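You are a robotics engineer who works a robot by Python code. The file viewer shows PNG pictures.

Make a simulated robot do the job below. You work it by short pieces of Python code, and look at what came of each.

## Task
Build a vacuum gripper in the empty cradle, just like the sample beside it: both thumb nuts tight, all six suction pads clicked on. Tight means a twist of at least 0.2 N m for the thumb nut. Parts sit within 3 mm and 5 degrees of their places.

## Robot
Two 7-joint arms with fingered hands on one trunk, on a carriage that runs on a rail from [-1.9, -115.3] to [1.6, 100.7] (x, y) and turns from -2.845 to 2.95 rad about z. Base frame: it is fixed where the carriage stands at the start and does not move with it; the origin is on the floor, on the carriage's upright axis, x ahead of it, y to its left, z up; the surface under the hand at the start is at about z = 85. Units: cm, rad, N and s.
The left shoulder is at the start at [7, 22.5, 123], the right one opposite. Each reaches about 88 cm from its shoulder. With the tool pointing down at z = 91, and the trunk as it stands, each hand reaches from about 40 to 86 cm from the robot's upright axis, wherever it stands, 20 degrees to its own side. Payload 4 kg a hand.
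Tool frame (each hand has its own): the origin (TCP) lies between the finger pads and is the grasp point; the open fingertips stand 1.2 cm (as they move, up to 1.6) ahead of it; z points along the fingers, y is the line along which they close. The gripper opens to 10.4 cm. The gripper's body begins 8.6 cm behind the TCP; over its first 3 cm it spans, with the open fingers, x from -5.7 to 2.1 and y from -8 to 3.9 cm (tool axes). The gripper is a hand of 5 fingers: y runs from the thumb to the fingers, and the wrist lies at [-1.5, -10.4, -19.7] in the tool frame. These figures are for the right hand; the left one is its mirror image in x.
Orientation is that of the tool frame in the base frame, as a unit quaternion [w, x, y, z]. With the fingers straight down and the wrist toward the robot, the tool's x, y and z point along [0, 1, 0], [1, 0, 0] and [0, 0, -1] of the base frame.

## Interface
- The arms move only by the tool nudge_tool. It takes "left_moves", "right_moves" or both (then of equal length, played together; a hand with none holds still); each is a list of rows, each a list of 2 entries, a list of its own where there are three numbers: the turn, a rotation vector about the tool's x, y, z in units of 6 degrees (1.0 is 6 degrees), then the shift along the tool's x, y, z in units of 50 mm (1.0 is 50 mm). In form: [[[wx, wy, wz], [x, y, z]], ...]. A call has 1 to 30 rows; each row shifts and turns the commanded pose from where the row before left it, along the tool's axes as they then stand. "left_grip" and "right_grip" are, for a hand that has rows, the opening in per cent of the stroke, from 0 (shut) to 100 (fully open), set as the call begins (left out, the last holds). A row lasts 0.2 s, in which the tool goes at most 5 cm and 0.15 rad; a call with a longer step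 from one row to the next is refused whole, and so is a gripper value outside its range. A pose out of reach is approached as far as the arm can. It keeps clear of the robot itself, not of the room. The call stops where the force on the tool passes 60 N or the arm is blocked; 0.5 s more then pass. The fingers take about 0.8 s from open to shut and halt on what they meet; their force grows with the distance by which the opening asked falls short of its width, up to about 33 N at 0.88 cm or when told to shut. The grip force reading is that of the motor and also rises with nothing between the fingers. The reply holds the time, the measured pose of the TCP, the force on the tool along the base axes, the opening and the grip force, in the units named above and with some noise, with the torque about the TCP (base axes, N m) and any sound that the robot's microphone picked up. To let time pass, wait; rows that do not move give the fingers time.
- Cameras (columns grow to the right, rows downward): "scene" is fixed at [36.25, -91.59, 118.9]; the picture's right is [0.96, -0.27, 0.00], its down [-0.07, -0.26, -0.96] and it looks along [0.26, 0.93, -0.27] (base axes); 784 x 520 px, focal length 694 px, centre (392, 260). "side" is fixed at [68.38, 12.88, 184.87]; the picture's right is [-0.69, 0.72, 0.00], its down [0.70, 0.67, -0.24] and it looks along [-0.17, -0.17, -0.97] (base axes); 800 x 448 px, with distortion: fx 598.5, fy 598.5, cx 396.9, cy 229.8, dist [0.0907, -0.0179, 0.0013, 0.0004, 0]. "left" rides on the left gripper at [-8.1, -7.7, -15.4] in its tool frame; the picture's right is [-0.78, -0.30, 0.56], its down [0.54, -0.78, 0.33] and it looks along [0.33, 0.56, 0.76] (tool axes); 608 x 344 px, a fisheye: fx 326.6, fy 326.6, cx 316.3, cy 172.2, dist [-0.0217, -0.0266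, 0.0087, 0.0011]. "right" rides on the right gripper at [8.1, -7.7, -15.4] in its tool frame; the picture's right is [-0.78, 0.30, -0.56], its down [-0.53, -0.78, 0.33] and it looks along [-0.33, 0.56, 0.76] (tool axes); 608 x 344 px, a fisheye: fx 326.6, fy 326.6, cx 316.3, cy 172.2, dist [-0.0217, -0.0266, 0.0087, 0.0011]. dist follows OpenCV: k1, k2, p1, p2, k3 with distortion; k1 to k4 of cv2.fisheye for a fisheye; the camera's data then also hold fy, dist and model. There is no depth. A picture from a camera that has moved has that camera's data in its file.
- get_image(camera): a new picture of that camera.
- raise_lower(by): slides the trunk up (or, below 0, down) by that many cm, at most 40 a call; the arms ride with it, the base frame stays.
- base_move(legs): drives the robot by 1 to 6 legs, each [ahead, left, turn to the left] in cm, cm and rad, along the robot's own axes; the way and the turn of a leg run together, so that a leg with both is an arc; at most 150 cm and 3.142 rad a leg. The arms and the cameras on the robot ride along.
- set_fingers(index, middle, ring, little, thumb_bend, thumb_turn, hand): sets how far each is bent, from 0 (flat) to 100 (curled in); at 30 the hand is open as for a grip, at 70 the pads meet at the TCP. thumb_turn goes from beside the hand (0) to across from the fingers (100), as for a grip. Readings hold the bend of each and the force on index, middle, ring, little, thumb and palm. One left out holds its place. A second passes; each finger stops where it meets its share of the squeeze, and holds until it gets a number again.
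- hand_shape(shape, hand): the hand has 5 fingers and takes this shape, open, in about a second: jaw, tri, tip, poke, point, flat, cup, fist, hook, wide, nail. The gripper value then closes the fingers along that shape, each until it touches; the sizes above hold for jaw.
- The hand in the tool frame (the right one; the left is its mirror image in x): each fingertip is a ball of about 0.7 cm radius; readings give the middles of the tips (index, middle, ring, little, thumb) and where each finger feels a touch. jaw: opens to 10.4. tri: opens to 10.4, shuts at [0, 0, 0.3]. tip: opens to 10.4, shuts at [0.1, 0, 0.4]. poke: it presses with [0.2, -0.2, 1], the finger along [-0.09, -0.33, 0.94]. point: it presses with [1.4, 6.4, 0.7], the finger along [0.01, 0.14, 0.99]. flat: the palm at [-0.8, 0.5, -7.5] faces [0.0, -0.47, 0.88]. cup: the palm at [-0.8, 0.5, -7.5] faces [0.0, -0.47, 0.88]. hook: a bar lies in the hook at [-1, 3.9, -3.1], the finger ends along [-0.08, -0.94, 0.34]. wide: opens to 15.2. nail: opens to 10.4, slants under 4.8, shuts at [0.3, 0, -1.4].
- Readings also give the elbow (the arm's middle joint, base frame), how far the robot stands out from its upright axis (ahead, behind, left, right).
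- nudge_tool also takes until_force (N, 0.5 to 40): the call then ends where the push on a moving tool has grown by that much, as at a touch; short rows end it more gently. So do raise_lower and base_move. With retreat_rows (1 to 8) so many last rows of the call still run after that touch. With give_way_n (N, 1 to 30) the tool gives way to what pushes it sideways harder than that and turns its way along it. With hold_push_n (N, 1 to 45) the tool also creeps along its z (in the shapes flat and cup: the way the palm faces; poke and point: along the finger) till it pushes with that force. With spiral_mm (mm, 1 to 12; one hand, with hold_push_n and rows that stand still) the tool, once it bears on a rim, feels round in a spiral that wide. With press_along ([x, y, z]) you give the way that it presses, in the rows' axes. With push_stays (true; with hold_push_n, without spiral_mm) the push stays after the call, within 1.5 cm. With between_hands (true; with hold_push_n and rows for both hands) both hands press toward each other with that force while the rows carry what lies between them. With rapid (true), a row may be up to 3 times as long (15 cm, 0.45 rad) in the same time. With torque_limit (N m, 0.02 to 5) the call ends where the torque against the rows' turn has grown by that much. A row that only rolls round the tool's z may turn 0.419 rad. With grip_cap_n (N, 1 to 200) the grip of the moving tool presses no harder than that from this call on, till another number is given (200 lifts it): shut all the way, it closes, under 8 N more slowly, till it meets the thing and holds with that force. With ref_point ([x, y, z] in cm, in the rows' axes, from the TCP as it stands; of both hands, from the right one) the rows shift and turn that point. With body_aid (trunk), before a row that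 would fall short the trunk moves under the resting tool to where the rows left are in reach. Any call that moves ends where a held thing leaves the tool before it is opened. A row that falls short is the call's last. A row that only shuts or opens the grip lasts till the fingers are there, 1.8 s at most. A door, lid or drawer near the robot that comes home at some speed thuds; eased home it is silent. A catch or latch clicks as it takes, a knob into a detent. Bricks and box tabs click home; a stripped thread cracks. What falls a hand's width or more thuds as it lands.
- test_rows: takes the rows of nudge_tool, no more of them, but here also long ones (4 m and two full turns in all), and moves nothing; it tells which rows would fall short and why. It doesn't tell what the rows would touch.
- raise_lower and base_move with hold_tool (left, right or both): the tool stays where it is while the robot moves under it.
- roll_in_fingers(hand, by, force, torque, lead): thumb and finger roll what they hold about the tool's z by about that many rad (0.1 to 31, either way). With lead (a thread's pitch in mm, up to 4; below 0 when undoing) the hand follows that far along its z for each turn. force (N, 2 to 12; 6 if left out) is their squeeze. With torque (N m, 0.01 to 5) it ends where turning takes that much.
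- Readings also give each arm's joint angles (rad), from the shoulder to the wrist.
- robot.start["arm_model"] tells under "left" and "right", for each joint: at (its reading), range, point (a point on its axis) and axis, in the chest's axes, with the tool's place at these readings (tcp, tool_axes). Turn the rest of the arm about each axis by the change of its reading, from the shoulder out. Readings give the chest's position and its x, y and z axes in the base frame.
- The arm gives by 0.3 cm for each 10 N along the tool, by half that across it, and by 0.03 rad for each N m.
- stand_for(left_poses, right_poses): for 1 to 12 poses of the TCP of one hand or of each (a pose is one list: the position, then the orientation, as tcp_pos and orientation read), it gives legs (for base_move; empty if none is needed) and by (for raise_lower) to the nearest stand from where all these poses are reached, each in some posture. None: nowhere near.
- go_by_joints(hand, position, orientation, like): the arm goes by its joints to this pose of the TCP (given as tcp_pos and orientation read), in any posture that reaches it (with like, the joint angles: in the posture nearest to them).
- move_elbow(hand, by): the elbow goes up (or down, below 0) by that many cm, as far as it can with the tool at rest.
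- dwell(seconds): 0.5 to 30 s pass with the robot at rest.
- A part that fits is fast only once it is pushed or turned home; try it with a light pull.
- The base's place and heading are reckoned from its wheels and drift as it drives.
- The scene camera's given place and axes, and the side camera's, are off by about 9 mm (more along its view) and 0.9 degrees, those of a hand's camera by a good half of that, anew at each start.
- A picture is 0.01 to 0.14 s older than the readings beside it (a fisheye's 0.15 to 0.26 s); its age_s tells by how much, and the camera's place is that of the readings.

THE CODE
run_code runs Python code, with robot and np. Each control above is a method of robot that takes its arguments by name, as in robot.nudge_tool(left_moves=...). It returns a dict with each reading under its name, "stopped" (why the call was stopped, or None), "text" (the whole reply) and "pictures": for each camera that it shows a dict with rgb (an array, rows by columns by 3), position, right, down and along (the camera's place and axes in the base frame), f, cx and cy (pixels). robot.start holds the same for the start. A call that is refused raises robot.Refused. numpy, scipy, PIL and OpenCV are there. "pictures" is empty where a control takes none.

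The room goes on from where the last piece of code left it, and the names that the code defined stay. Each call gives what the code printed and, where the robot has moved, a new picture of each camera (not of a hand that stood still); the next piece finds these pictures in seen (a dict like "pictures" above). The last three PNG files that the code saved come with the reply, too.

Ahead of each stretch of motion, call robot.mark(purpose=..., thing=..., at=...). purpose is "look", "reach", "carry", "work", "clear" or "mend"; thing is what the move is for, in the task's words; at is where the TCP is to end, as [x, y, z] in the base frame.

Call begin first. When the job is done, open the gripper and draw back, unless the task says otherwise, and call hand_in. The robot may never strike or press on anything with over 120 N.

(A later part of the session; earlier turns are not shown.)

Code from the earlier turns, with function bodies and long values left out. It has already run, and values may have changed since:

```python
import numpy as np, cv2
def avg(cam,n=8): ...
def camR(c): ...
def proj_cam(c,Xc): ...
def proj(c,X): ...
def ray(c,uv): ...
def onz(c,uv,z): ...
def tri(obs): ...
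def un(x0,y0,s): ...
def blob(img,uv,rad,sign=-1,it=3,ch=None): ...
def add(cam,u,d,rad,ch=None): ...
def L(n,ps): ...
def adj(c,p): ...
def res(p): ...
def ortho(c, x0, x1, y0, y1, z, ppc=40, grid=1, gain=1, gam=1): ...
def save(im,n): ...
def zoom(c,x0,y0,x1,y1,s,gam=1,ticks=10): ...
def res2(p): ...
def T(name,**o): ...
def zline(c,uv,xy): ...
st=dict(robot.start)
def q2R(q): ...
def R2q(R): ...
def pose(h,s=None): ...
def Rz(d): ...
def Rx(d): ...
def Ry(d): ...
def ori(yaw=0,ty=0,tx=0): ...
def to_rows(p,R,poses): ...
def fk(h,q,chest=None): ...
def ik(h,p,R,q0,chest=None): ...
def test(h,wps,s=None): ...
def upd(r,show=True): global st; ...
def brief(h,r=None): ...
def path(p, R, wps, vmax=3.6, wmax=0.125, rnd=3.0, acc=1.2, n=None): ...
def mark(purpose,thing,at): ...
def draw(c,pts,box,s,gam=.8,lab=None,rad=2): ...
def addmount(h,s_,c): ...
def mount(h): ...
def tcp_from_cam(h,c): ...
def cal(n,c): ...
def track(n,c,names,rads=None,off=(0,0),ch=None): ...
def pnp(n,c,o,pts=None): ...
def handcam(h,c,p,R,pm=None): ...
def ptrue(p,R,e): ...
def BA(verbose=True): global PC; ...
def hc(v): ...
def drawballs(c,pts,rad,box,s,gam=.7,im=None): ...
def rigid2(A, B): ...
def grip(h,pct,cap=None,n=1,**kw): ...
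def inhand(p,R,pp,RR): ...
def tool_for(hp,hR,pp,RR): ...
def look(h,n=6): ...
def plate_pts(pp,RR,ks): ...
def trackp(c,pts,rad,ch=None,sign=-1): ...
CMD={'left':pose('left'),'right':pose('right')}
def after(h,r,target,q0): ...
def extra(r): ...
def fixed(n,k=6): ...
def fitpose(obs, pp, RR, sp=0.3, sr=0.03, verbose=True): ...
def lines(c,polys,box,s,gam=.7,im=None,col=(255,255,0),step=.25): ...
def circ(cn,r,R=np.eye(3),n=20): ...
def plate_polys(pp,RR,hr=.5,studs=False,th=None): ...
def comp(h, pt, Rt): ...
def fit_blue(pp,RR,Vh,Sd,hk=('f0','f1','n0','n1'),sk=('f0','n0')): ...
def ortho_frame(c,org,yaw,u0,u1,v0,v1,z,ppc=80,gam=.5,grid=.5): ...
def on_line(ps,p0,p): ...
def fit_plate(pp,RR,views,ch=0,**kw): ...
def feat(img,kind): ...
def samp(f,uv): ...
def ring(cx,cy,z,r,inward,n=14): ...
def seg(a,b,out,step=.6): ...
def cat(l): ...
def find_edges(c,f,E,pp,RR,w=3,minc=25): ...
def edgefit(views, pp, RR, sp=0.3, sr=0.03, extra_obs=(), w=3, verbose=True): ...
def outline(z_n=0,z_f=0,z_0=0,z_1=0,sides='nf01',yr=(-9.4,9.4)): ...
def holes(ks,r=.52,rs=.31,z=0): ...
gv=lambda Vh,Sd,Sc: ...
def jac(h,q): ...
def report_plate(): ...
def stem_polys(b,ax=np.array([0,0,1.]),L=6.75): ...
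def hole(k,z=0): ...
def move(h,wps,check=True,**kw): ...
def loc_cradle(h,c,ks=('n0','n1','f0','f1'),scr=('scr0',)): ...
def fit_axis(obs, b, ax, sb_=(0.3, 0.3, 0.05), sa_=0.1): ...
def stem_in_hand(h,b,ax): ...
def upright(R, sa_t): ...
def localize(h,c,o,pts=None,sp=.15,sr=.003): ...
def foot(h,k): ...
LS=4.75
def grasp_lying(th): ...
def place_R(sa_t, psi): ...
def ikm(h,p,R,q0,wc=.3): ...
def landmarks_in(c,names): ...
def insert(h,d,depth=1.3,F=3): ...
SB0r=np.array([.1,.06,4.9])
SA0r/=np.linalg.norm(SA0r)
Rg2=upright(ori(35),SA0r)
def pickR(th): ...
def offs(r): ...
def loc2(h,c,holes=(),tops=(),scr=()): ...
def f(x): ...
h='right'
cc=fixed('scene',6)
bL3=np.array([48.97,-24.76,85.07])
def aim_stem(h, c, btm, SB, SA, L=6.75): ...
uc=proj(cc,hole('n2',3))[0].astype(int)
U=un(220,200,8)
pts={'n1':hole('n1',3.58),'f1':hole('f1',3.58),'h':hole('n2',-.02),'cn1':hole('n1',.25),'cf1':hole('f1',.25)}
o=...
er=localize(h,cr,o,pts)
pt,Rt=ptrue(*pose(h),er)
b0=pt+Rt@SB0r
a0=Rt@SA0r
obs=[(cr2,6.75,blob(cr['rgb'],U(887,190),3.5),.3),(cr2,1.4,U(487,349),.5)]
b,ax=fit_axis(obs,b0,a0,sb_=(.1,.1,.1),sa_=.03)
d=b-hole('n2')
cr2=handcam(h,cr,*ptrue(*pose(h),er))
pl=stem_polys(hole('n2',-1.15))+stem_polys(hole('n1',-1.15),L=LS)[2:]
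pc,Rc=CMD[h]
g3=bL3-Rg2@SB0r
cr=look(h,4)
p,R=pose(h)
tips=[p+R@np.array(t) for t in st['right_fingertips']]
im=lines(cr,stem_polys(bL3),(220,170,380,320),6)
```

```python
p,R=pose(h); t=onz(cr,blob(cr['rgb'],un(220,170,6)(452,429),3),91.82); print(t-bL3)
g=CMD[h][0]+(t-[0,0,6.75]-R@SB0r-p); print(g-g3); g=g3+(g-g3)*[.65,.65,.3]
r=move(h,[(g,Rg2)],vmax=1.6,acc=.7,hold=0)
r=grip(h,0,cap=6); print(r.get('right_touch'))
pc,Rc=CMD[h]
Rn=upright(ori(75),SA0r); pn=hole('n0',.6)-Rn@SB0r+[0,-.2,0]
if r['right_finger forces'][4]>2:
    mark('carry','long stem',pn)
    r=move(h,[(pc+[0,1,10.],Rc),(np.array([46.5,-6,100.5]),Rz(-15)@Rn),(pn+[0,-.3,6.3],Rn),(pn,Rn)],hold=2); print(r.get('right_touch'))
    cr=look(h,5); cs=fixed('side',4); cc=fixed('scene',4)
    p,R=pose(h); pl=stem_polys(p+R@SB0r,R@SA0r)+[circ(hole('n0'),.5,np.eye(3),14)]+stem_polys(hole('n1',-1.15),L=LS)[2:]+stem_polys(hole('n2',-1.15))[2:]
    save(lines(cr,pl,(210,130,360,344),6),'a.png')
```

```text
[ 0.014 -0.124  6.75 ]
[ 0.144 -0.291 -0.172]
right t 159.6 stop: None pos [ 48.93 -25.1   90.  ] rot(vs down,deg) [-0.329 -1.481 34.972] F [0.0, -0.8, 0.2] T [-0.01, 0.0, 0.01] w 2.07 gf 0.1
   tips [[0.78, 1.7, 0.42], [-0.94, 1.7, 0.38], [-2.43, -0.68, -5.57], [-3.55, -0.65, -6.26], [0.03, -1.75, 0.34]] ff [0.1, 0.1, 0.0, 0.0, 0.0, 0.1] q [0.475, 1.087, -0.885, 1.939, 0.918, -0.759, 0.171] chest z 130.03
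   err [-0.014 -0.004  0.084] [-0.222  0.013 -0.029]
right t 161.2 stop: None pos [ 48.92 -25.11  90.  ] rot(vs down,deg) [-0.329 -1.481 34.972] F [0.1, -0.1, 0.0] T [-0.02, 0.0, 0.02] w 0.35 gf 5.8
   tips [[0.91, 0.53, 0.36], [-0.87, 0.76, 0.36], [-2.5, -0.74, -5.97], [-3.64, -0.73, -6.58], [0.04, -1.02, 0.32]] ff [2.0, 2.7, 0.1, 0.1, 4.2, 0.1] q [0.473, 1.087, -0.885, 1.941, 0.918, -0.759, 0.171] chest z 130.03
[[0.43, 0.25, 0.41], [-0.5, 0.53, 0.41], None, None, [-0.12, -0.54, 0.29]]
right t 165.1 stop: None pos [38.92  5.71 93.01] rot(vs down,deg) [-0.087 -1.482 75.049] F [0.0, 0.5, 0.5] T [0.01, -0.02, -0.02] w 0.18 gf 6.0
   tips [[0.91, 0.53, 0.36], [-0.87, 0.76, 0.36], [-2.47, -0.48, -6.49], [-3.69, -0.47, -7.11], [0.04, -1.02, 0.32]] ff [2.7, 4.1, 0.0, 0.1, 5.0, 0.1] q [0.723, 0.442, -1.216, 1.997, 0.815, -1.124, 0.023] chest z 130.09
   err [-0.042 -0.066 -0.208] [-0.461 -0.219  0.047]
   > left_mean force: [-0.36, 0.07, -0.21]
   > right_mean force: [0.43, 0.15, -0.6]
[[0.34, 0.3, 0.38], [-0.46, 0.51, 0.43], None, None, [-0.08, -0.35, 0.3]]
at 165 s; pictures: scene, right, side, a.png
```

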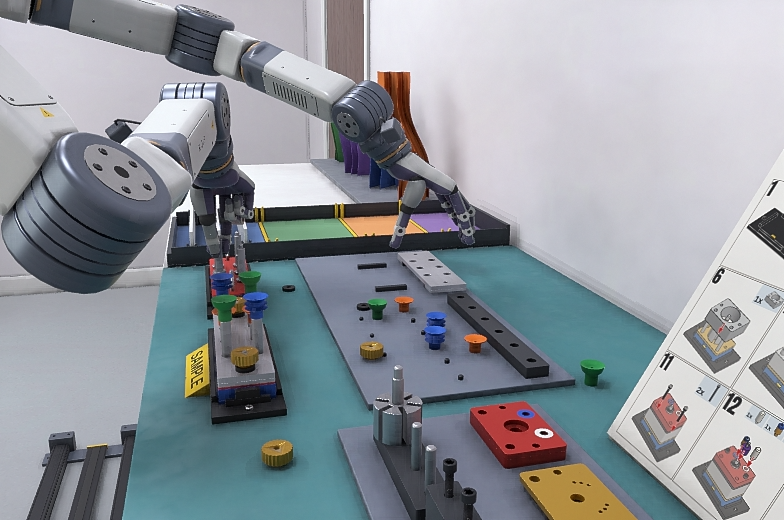

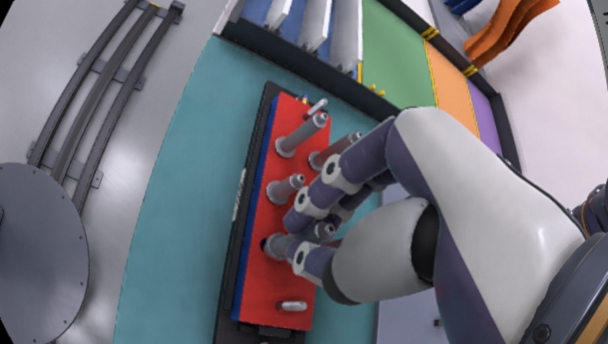

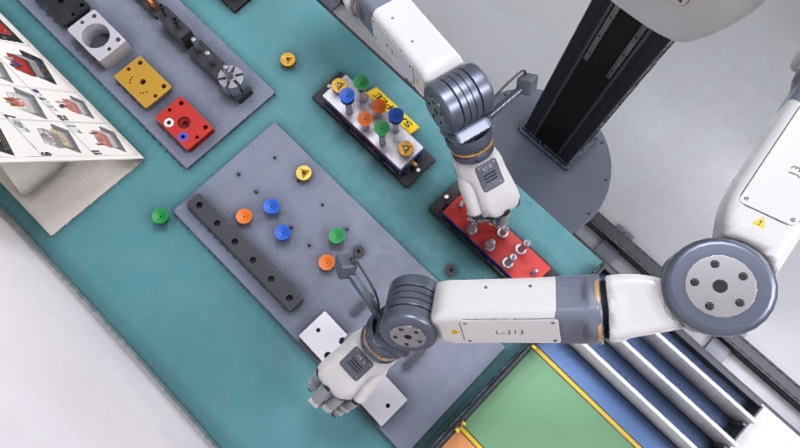

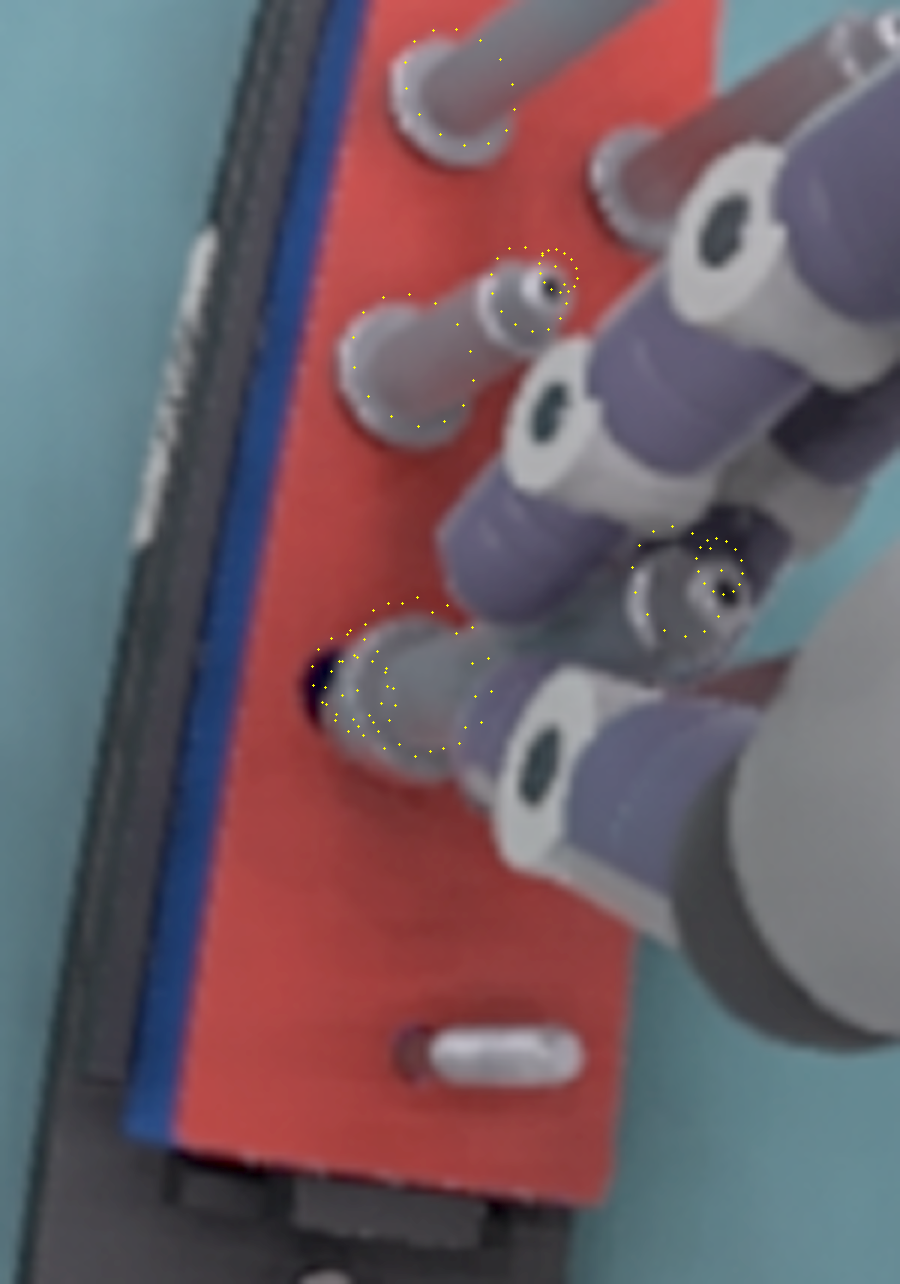

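```python
U=un(210,130,6)
pts={'n1':hole('n1',3.58),'cn1':hole('n1',.25),'cn2':hole('n2',.25),'s0':hole('s0',-.02),'n2':hole('n2',5.58)}
o={'n1':blob(cr['rgb'],U(550,287),3.),'cn1':U(406,375),'cn2':U(453,104),'s0':U(421,1054),'n2':blob(cr['rgb'],np.array([323.5,116]),3)}
er=localize(h,cr,o,pts); pt,Rt=ptrue(*pose(h),er); cr2=handcam(h,cr,pt,Rt)
b0=pt+Rt@SB0r; a0=Rt@SA0r
obs=[(cr2,6.75,blob(cr['rgb'],U(725,592),3.5),.3),(cr2,1.4,U(420,699),.6)]
b,ax=fit_axis(obs,b0,a0,sb_=(.15,.15,.1),sa_=.03); d=b-hole('n0'); print(d,b0-hole('n0'))
pl=stem_polys(b,ax)+[circ(hole('n0'),.5,np.eye(3),14),circ(hole('s0'),.3,np.eye(3),14)]+stem_polys(hole('n1',-1.15),L=LS)[2:]+stem_polys(hole('n2',-1.15))[2:]
save(lines(cr2,pl,(240,105,350,315),6),'a.png'); save(np.hstack([lines(cr2,pl,(250,215,300,270),13),zoom(cr2,250,215,300,270,13,.7)]),'b.png')
```

```text
loc e [ 0.039  0.221 -0.043] [ 0.009 -0.009  0.014] res [0.3 0.1 0.5 0.1 0.7]
stem bottom [39.01   5.832 88.064] lean x,y (deg) [0.493 0.833] res [-0.1  0.1  0.1 -0.4]
[ 0.05  -0.333  0.344] [ 0.016 -0.083  0.348]
at 165 s; pictures: a.png, b.png
```

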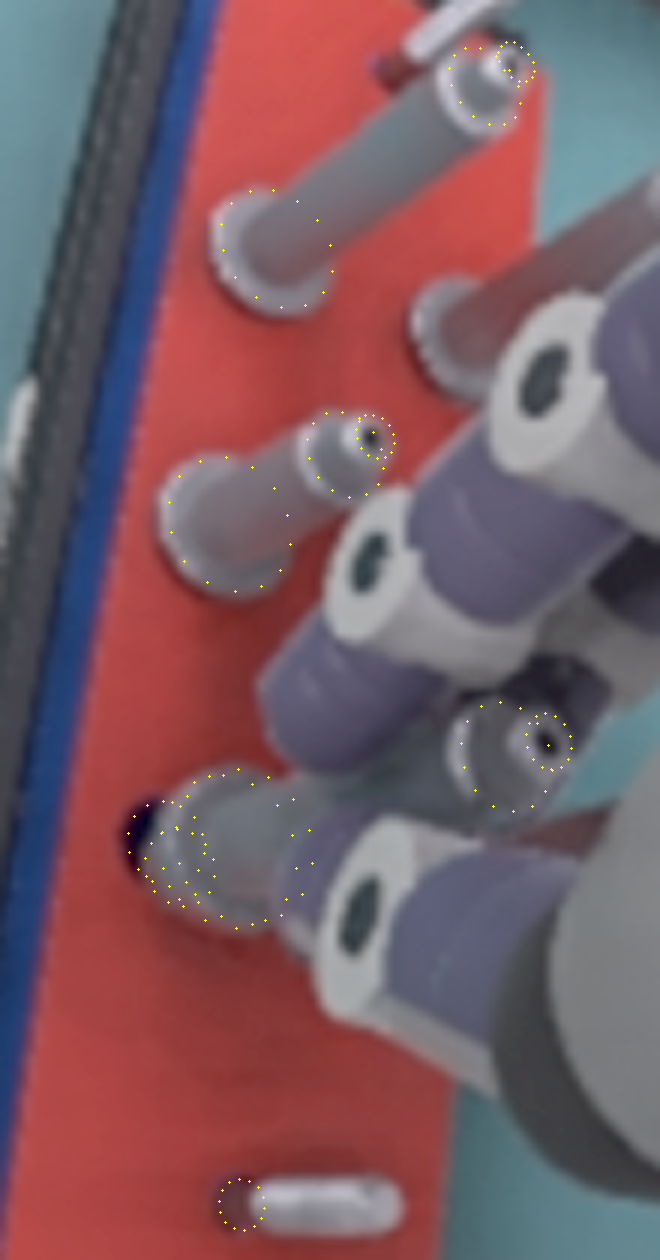

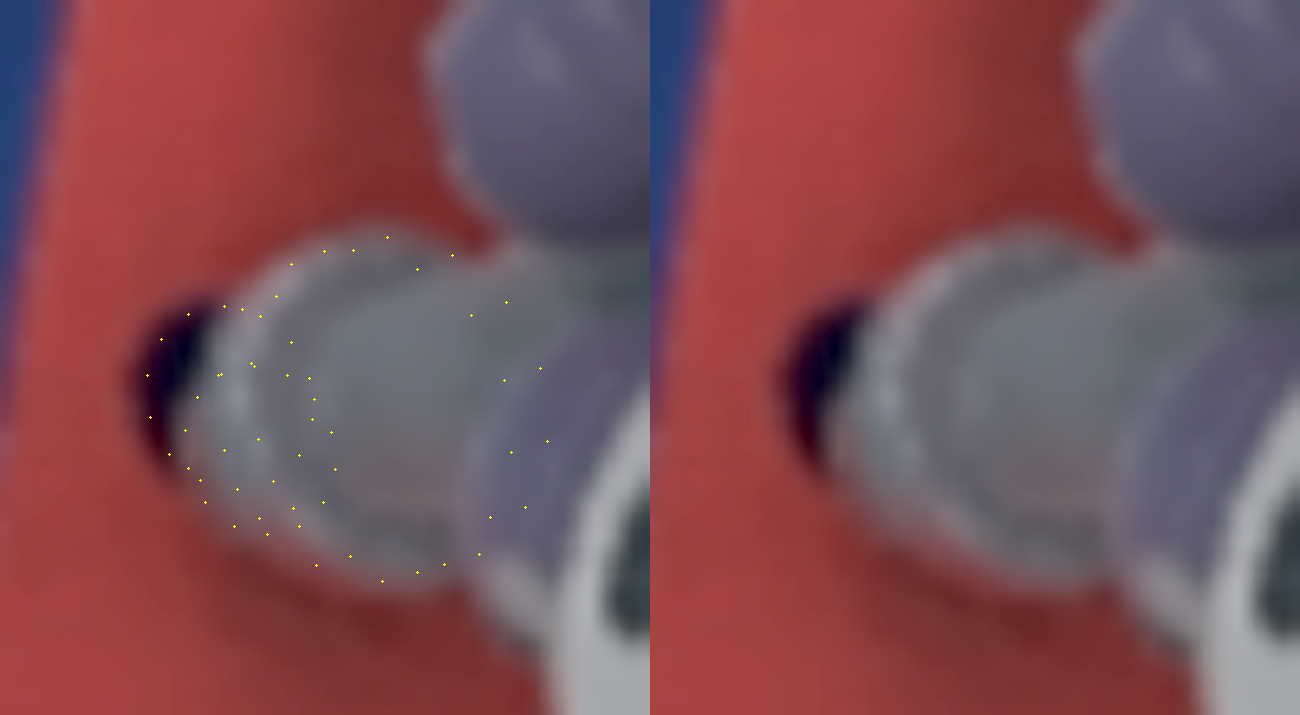

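```python
r=insert(h,np.array([.02,-.345,.36]),depth=1.25,F=3.5)
cr=look(h,3); cr2=handcam(h,cr,*ptrue(*pose(h),er))
pl=stem_polys(hole('n0',-1.15))+stem_polys(hole('n1',-1.15),L=LS)[2:]
save(lines(cr2,pl,(240,140,350,300),7),'a.png')
```

```text
right t 167.5 stop: None pos [39.03  6.12 91.5 ] rot(vs down,deg) [ 0.    -1.568 74.935] F [0.9, 0.7, -0.3] T [0.03, -0.01, 0.03] w 0.18 gf 6.1
   tips [[0.91, 0.53, 0.36], [-0.87, 0.76, 0.36], [-2.47, -0.48, -6.49], [-3.69, -0.47, -7.11], [0.04, -1.02, 0.32]] ff [2.9, 4.1, 0.0, 0.0, 5.0, 0.1] q [0.703, 0.429, -1.232, 1.96, 0.796, -1.093, 0.007] chest z 130.09
   err [ 0.088 -0.001 -0.108] [-0.346 -0.233 -0.066]
foot depth by command -1.2499999999999996
at 168 s; pictures: scene, right, side, a.png
```

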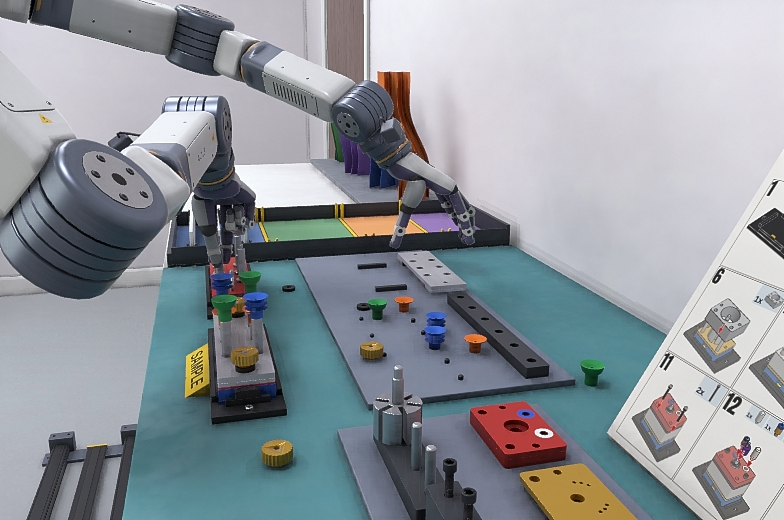

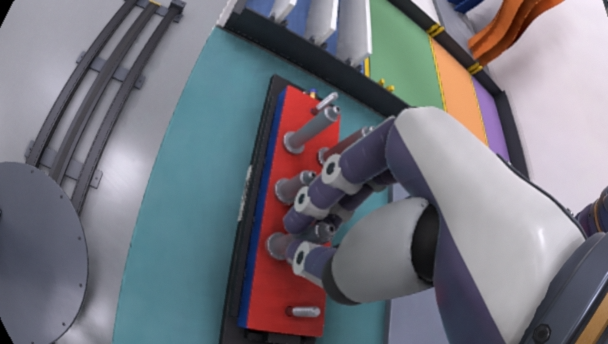

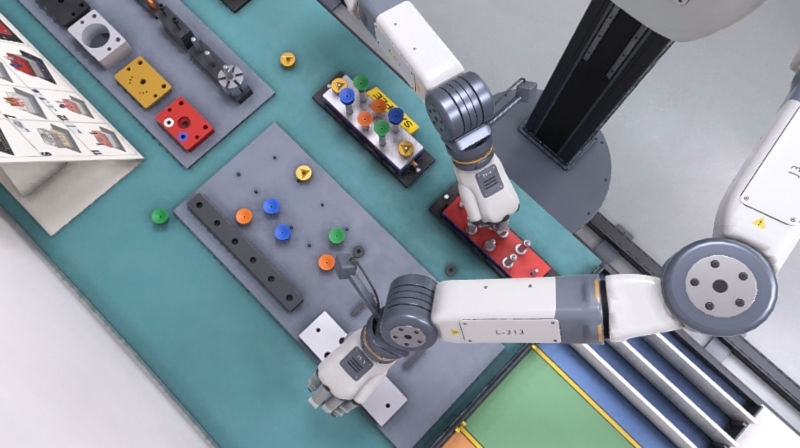

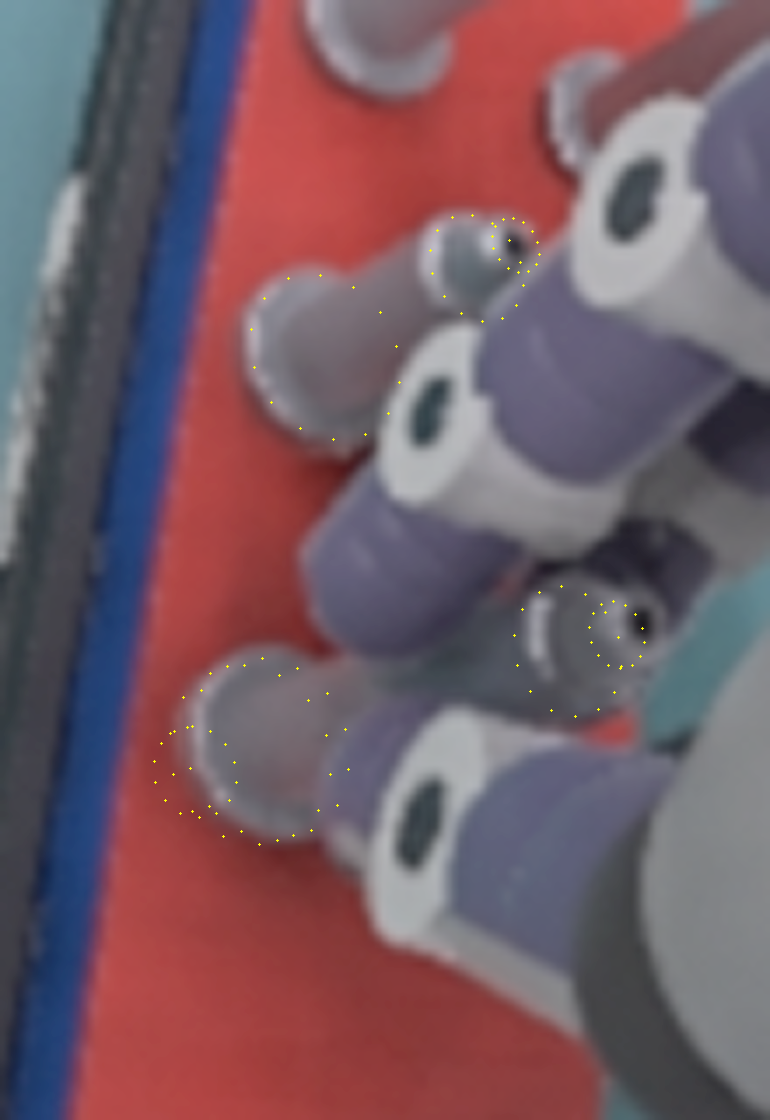

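```python
pc,Rc=CMD[h]
W1=np.array([57.65,-5.03,85.87]); Rw=ori(40)
NP=np.array([.27,-.1,-1.4])   # pinch point of the nail shape (right)
gw=W1+[0,0,.75]-Rw@NP
wps=[(pc+[0,0,6],Rc),(np.array([48,0,97.5]),Rz(-18)@Rc),(gw+[0,0,5.2],Rw)]
print(gw,test(h,wps+[(gw,Rw)]))
```

```text
[57.9   -5.173 85.22 ] every row is in reach
right fingertips at the last pose, as now bent (base frame): [[57.6, -4.1, 84.8], [59.0, -5.3, 84.8], [59.0, -7.4, 91.7], [59.8, -8.3, 92.3], [57.0, -5.8, 84.9]]
at 168 s; pictures: scene, side
```

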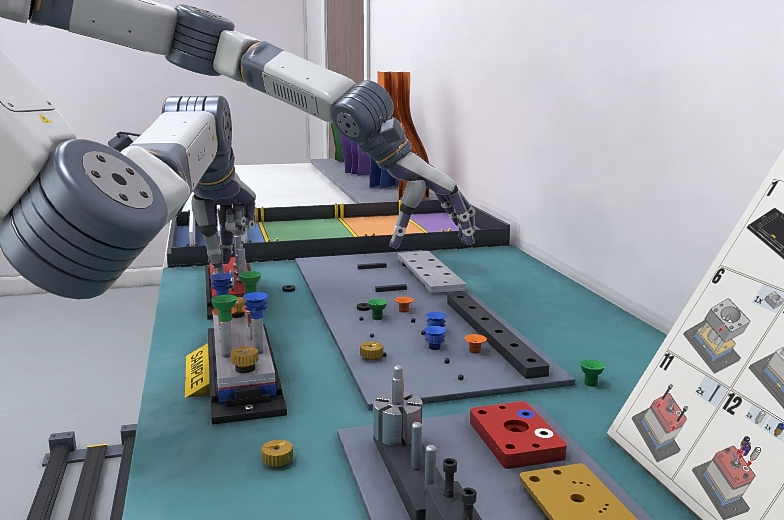

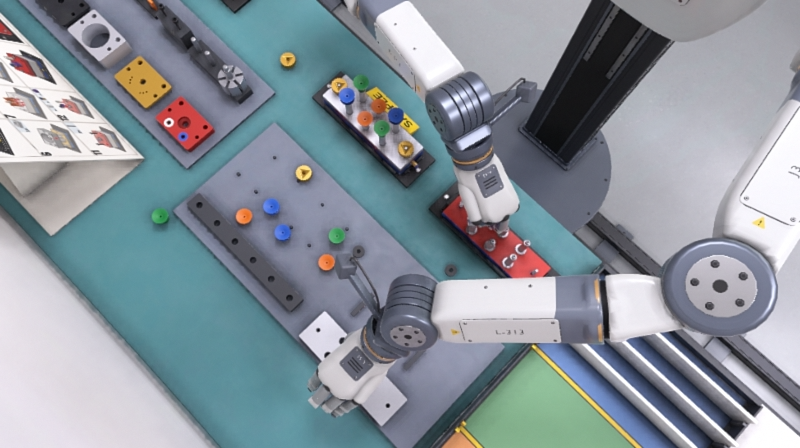

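```python
mark('clear','long stem',pc+[0,0,6])
r=grip(h,19)
mark('reach','washer',gw)
r=move(h,wps)
upd(robot.hand_shape(shape='nail',hand=h))
r=move(h,[(gw+[0,0,1.6],Rw)],grip=29,pre=2,vmax=1.4,acc=.6,hold=2)
cr=look(h,5); p,R=pose(h); tips=[p+R@np.array(t) for t in st['right_fingertips']]
wp=lambda c,z0=0,R_=np.eye(3):[circ(c+R_@[0,0,z0+.45],.95,R_,20),circ(c+R_@[0,0,z0+.45],.32,R_,10),circ(c+R_@[0,0,z0],.95,R_,20)]
im=lines(cr,wp(W1),(220,150,400,320),6); save(drawballs(cr,[tips[0],tips[4]],.7,(220,150,400,320),6,im=im),'a.png')
```

```text
right t 168.9 stop: None pos [39.04  6.11 91.51] rot(vs down,deg) [-0.087 -1.481 74.936] F [0.2, -0.3, -0.1] T [0.01, 0.0, 0.04] w 2.01 gf 0.1
   tips [[0.79, 1.69, 0.38], [-0.9, 1.69, 0.39], [-2.46, -0.68, -5.8], [-3.59, -0.8, -6.36], [0.02, -1.77, 0.29]] ff [0.0, 0.0, 0.0, 0.1, 0.0, 0.0] q [0.703, 0.429, -1.23, 1.962, 0.796, -1.094, 0.007] chest z 130.09
right t 171.8 stop: None pos [57.77 -5.14 90.45] rot(vs down,deg) [-0.331  0.331 39.945] F [-0.3, -0.6, -0.4] T [-0.03, -0.03, 0.0] w 2.01 gf 0.1
   tips [[0.79, 1.69, 0.38], [-0.9, 1.69, 0.39], [-2.4, -0.7, -5.58], [-3.62, -0.78, -6.17], [0.02, -1.77, 0.29]] ff [0.0, 0.0, 0.0, 0.1, 0.0, 0.0] q [0.77, 0.476, -1.025, 1.595, 0.742, -1.04, 0.218] chest z 130.04
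   err [-0.13   0.033  0.03 ] [-0.415  0.194 -0.055]
right t 176.2 stop: None pos [57.97 -5.13 86.85] rot(vs down,deg) [-0.414  0.248 39.945] F [0.2, 0.4, 0.9] T [0.01, 0.02, 0.02] w 2.99 gf 0.1
   tips [[0.16, 2.11, -1.34], [-0.89, -0.39, -4.67], [-2.4, -0.7, -5.58], [-3.72, -0.8, -6.24], [0.22, -2.35, -1.45]] ff [0.0, 0.0, 0.0, 0.0, 0.0, 0.0] q [0.728, 0.457, -1.04, 1.518, 0.717, -0.958, 0.187] chest z 130.04
   err [0.07  0.043 0.03 ] [-0.464  0.09  -0.055]
   > left_mean force: [0.02, -0.52, 0.03]
   > right_mean force: [0.06, -0.21, 0.15]
at 176 s; pictures: scene, right, side, a.png
```

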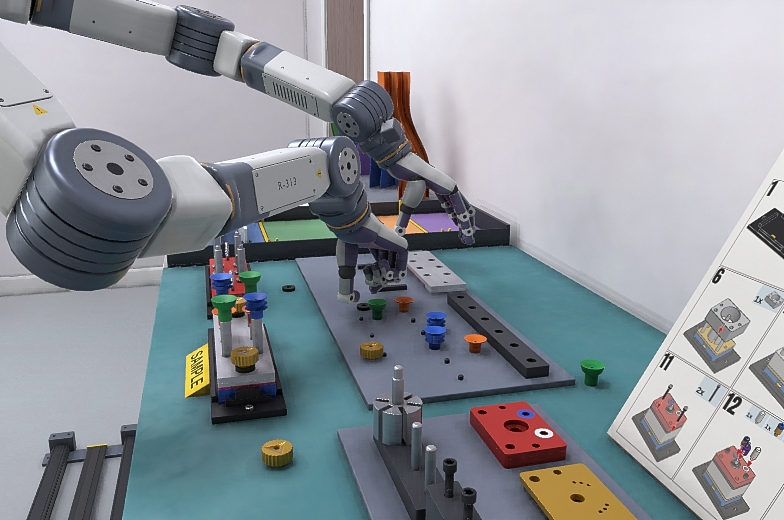

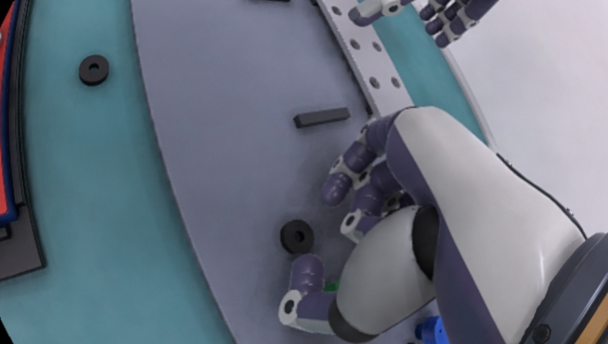

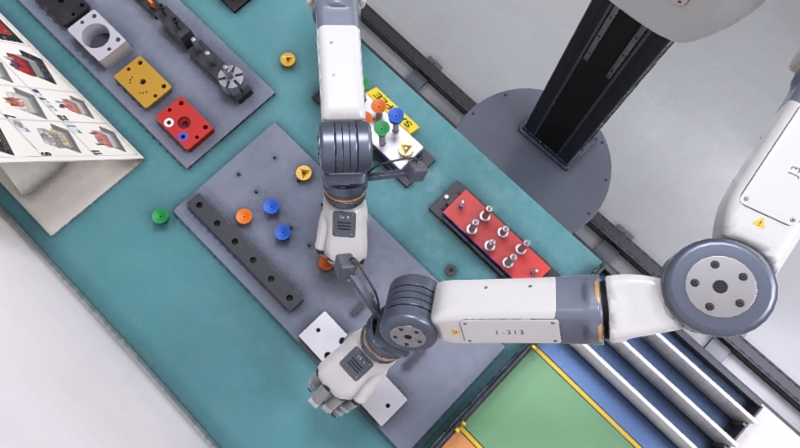

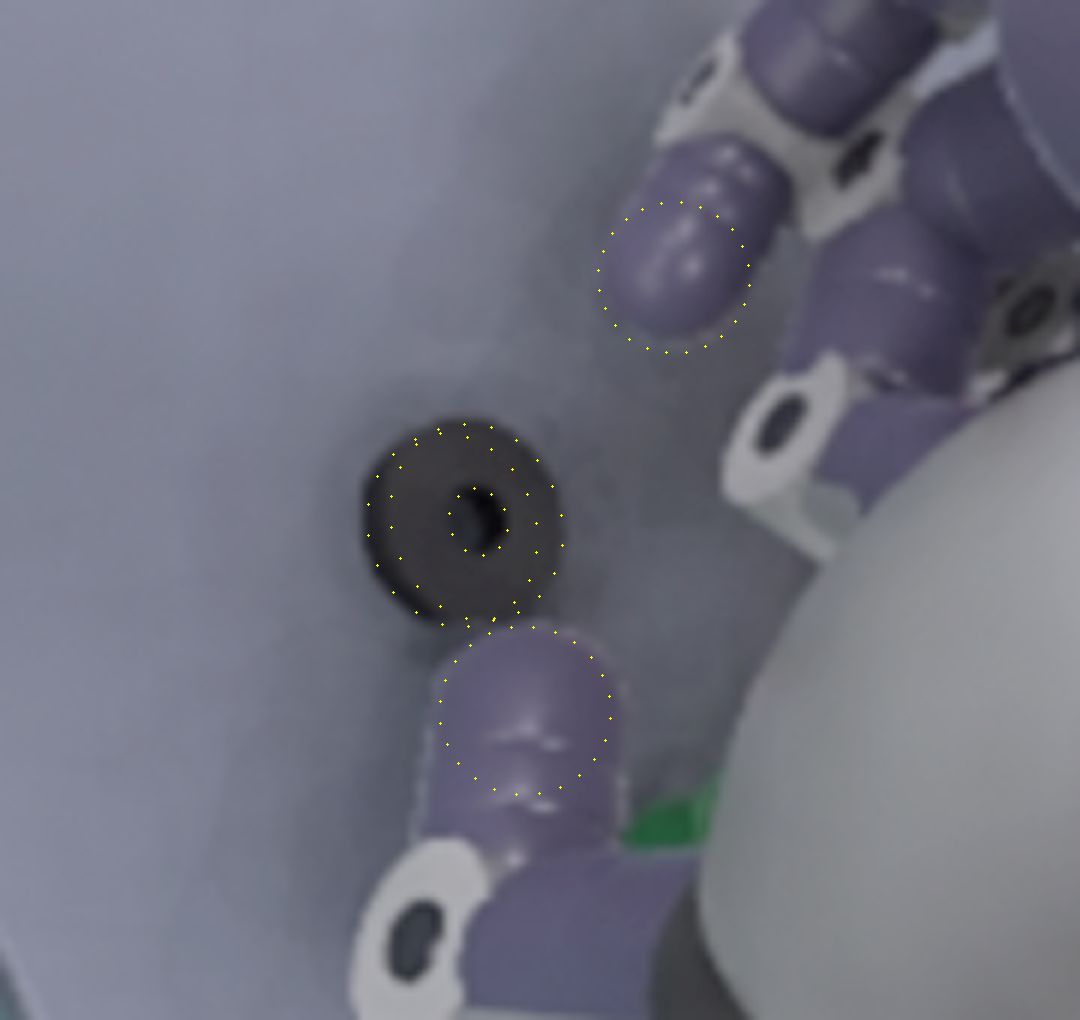

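```python
pc,Rc=CMD[h]
r=move(h,[(pc+[-.08,-.02,-.9],Rc),(pc+[-.08,-.02,-2.0],Rc)],vmax=.5,acc=.25,rnd=.2,until_force=3); print(r.get('right_touch'), pc[2]-CMD[h][0][2])
if r['stopped']:
    r=grip(h,0,cap=5,n=3,hold_push_n=3); extra(r); print(r.get('right_touch'))
cr=look(h,4); save(zoom(cr,240,150,400,320,6,.7),'a.png')
```

```text
right t 178.1 stop: stopped in row 6 (right hand): the force on the tool changed by as much as was asked; the commanded pose now lies on the row's line, as far along as the tool got pos [57.87 -5.19 85.19] rot(vs down,deg) [-0.414  0.248 39.945] F [0.2, 0.2, 1.7] T [0.02, 0.03, -0.03] w 3.0 gf 0.1
   tips [[0.16, 2.11, -1.34], [-0.89, -0.39, -4.67], [-2.4, -0.7, -5.58], [-3.72, -0.8, -6.24], [0.22, -2.35, -1.45]] ff [1.2, 0.0, 0.0, 0.1, 0.1, 0.0] q [0.709, 0.447, -1.045, 1.484, 0.707, -0.92, 0.173] chest z 130.04
   err [0.05  0.003 0.37 ] [-0.464  0.09  -0.055]
   > stopped in row 6 (right hand): the force on the tool changed by as much as was asked; the commanded pose now lies on the row's line, as far along as the tool got
[[0.62, 1.72, -0.7], None, None, None, None] 1.6299999999989296
right t 180.1 stop: None pos [57.87 -5.2  85.21] rot(vs down,deg) [-0.496  0.165 39.945] F [0.1, -1.0, 3.3] T [-0.01, -0.01, -0.02] w 1.33 gf 5.1
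   tips [[0.36, 1.28, -1.35], [-0.88, -0.41, -5.53], [-2.54, -0.56, -6.3], [-3.6, -0.7, -6.76], [0.3, -1.57, -1.51]] ff [6.2, 0.0, 0.0, 0.1, 6.3, 0.1] q [0.709, 0.445, -1.045, 1.482, 0.707, -0.92, 0.173] chest z 130.04
   > left_mean force: [0.21, -0.28, -0.11]
   > right_mean force: [0.28, -0.03, 2.77]
[[0.11, 0.86, -1.02], None, None, None, [0.07, -1.07, -0.94]]
at 180 s; pictures: scene, right, side, a.png
```

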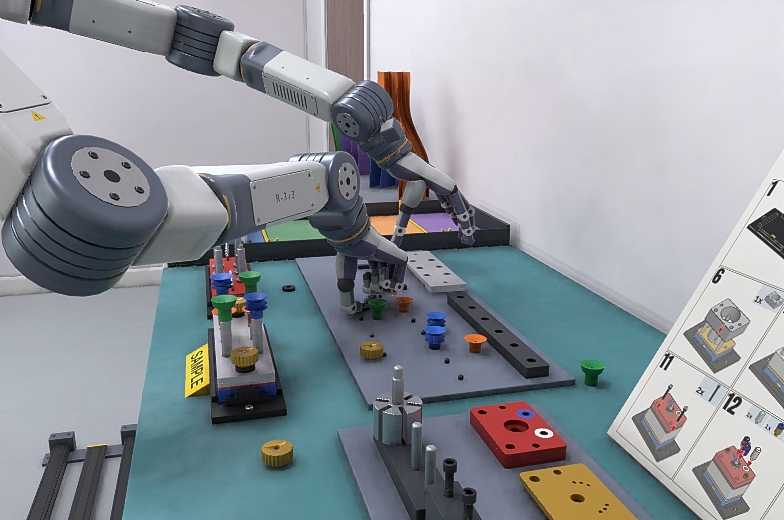

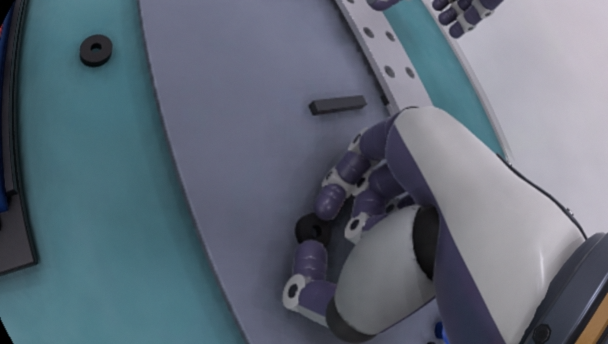

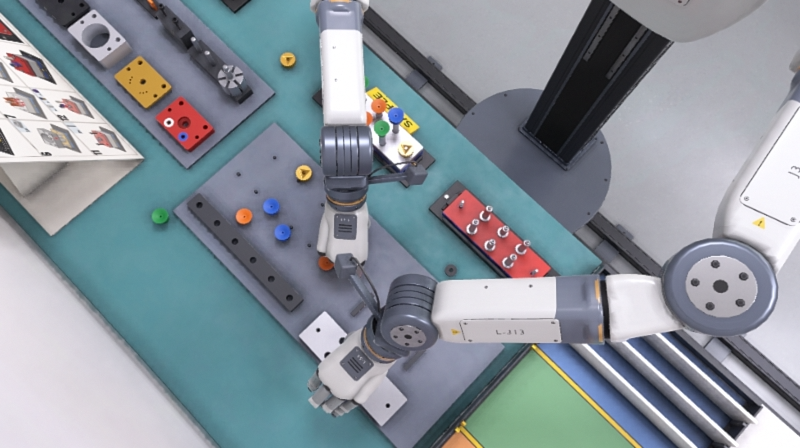

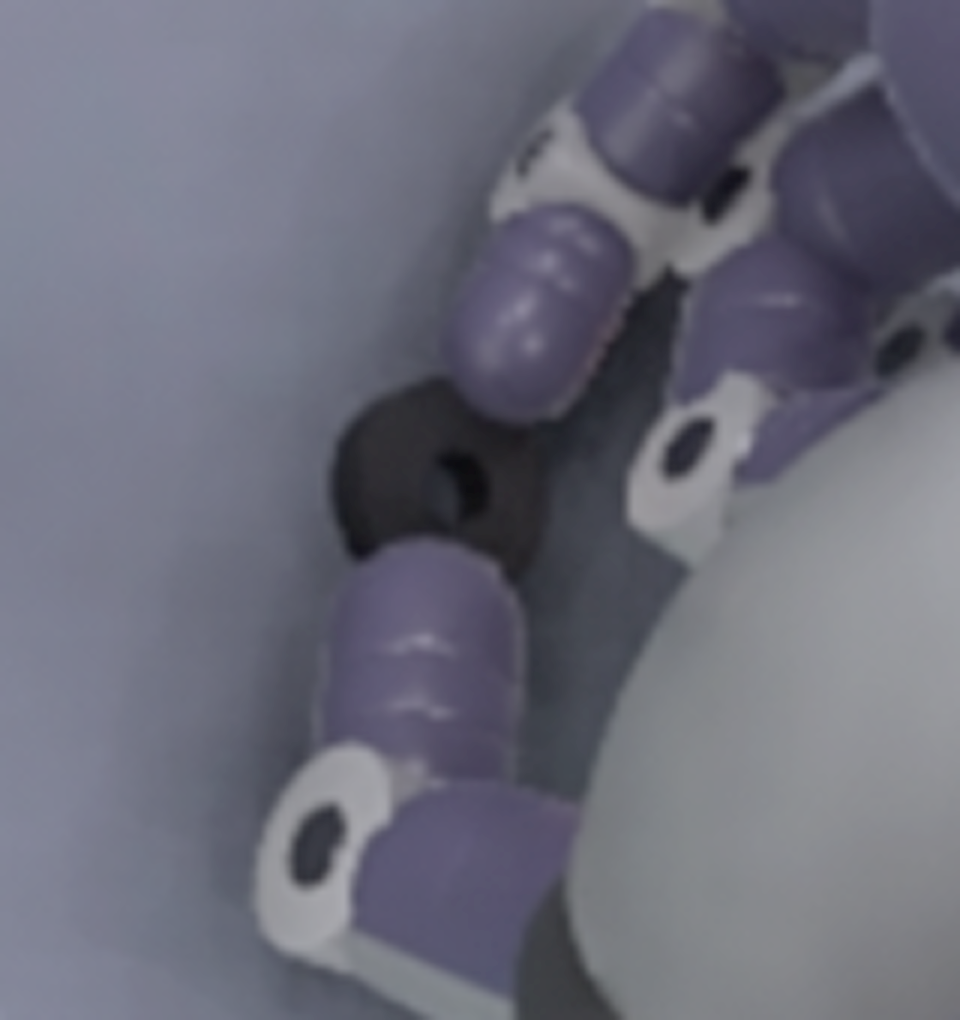

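```python
p,R=pose(h); w=onz(cr,un(240,150,6)(461,487),86.32); print('in hand (top centre)',R.T@(w-p), 'moved',w-W1)
CMD[h]=(np.r_[CMD[h][0][:2],p[2]],CMD[h][1]); pc,Rc=CMD[h]
wait=np.array([46.,-12.,99.]); mark('carry','washer',wait)
r=move(h,[(pc+[0,0,3.0],Rc)],vmax=.8,acc=.6,hold=1); print(r.get('right_touch'))
cr=look(h,4); save(zoom(cr,240,150,400,320,6,.7),'a.png')
```

```text
in hand (top centre) [ 0.236 -0.133 -1.111] moved [-0.034 -0.065  0.45 ]
right t 181.5 stop: None pos [57.99 -5.25 87.88] rot(vs down,deg) [-0.413  0.248 39.841] F [-0.7, 0.8, 0.8] T [-0.02, -0.04, 0.0] w 1.26 gf 4.7
   tips [[0.36, 1.28, -1.35], [-0.85, -0.34, -5.64], [-2.49, -0.55, -6.46], [-3.7, -0.58, -6.93], [0.23, -1.55, -1.46]] ff [5.0, 0.0, 0.0, 0.0, 5.3, 0.0] q [0.737, 0.463, -1.028, 1.545, 0.724, -0.986, 0.192] chest z 130.04
   err [ 0.17  -0.057 -0.33 ] [-0.464  0.09  -0.158]
[[0.01, 0.78, -0.86], None, None, None, [0.11, -1.16, -0.79]]
at 182 s; pictures: scene, right, side, a.png
```

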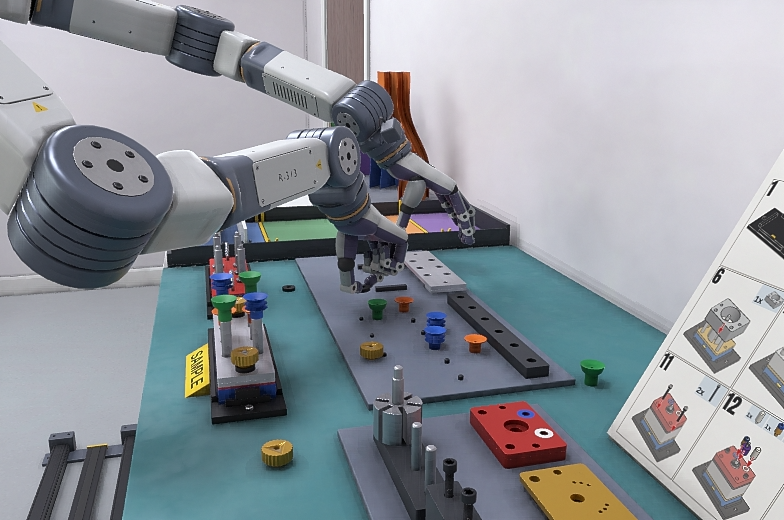

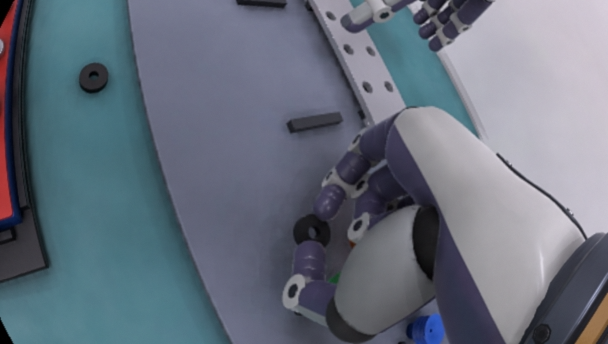

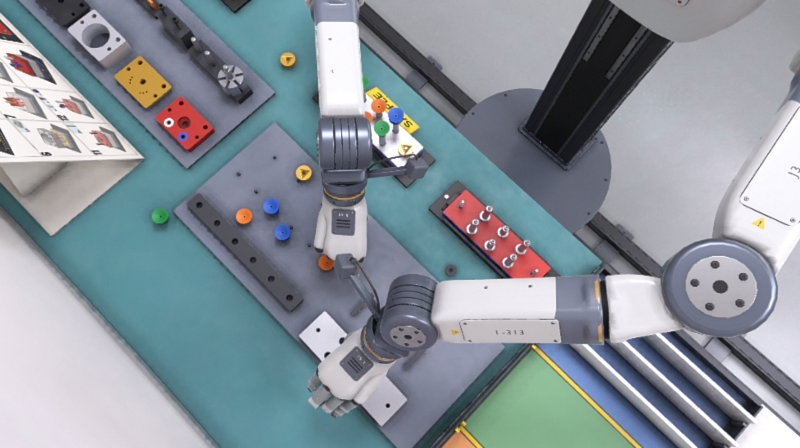

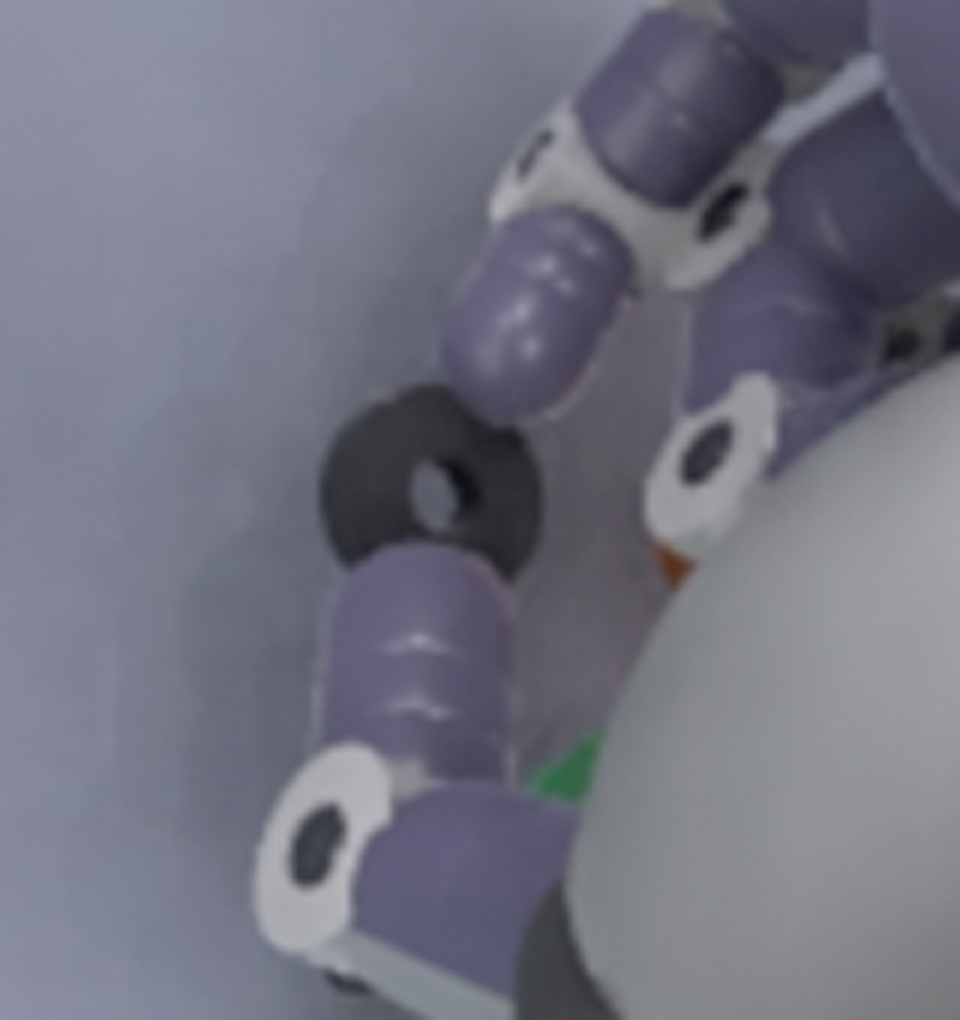

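```python
p,R=pose(h); CMD[h]=(np.r_[CMD[h][0][:2],p[2]],CMD[h][1]); pc,Rc=CMD[h]
wait=np.array([52.,-8.5,87.9]); mark('carry','washer',wait)
r=move(h,[(wait,ori(35))],vmax=2.,acc=.8,hold=2); print(r.get('right_touch'))
cr=look(h,4); save(zoom(cr,240,150,400,320,6,.7),'a.png')
```

```text
right t 183.2 stop: None pos [52.02 -8.52 88.1 ] rot(vs down,deg) [-0.412 -0.247 34.819] F [-0.3, 0.1, -0.6] T [-0.03, 0.0, -0.03] w 1.26 gf 5.0
   tips [[0.36, 1.28, -1.35], [-0.85, -0.34, -5.64], [-2.49, -0.55, -6.46], [-3.7, -0.58, -6.93], [0.23, -1.55, -1.46]] ff [5.0, 0.0, 0.0, 0.0, 5.2, 0.0] q [0.595, 0.607, -0.991, 1.812, 0.585, -1.04, 0.382] chest z 130.04
   err [ 0.02 -0.02  0.2 ] [-0.313 -0.354 -0.181]
   > left_mean force: [-0.44, -0.13, -0.09]
   > right_mean force: [0.76, 0.44, 0.03]
[[0.08, 0.76, -0.9], None, None, None, [0.06, -1.13, -0.78]]
at 183 s; pictures: scene, right, side, a.png
```

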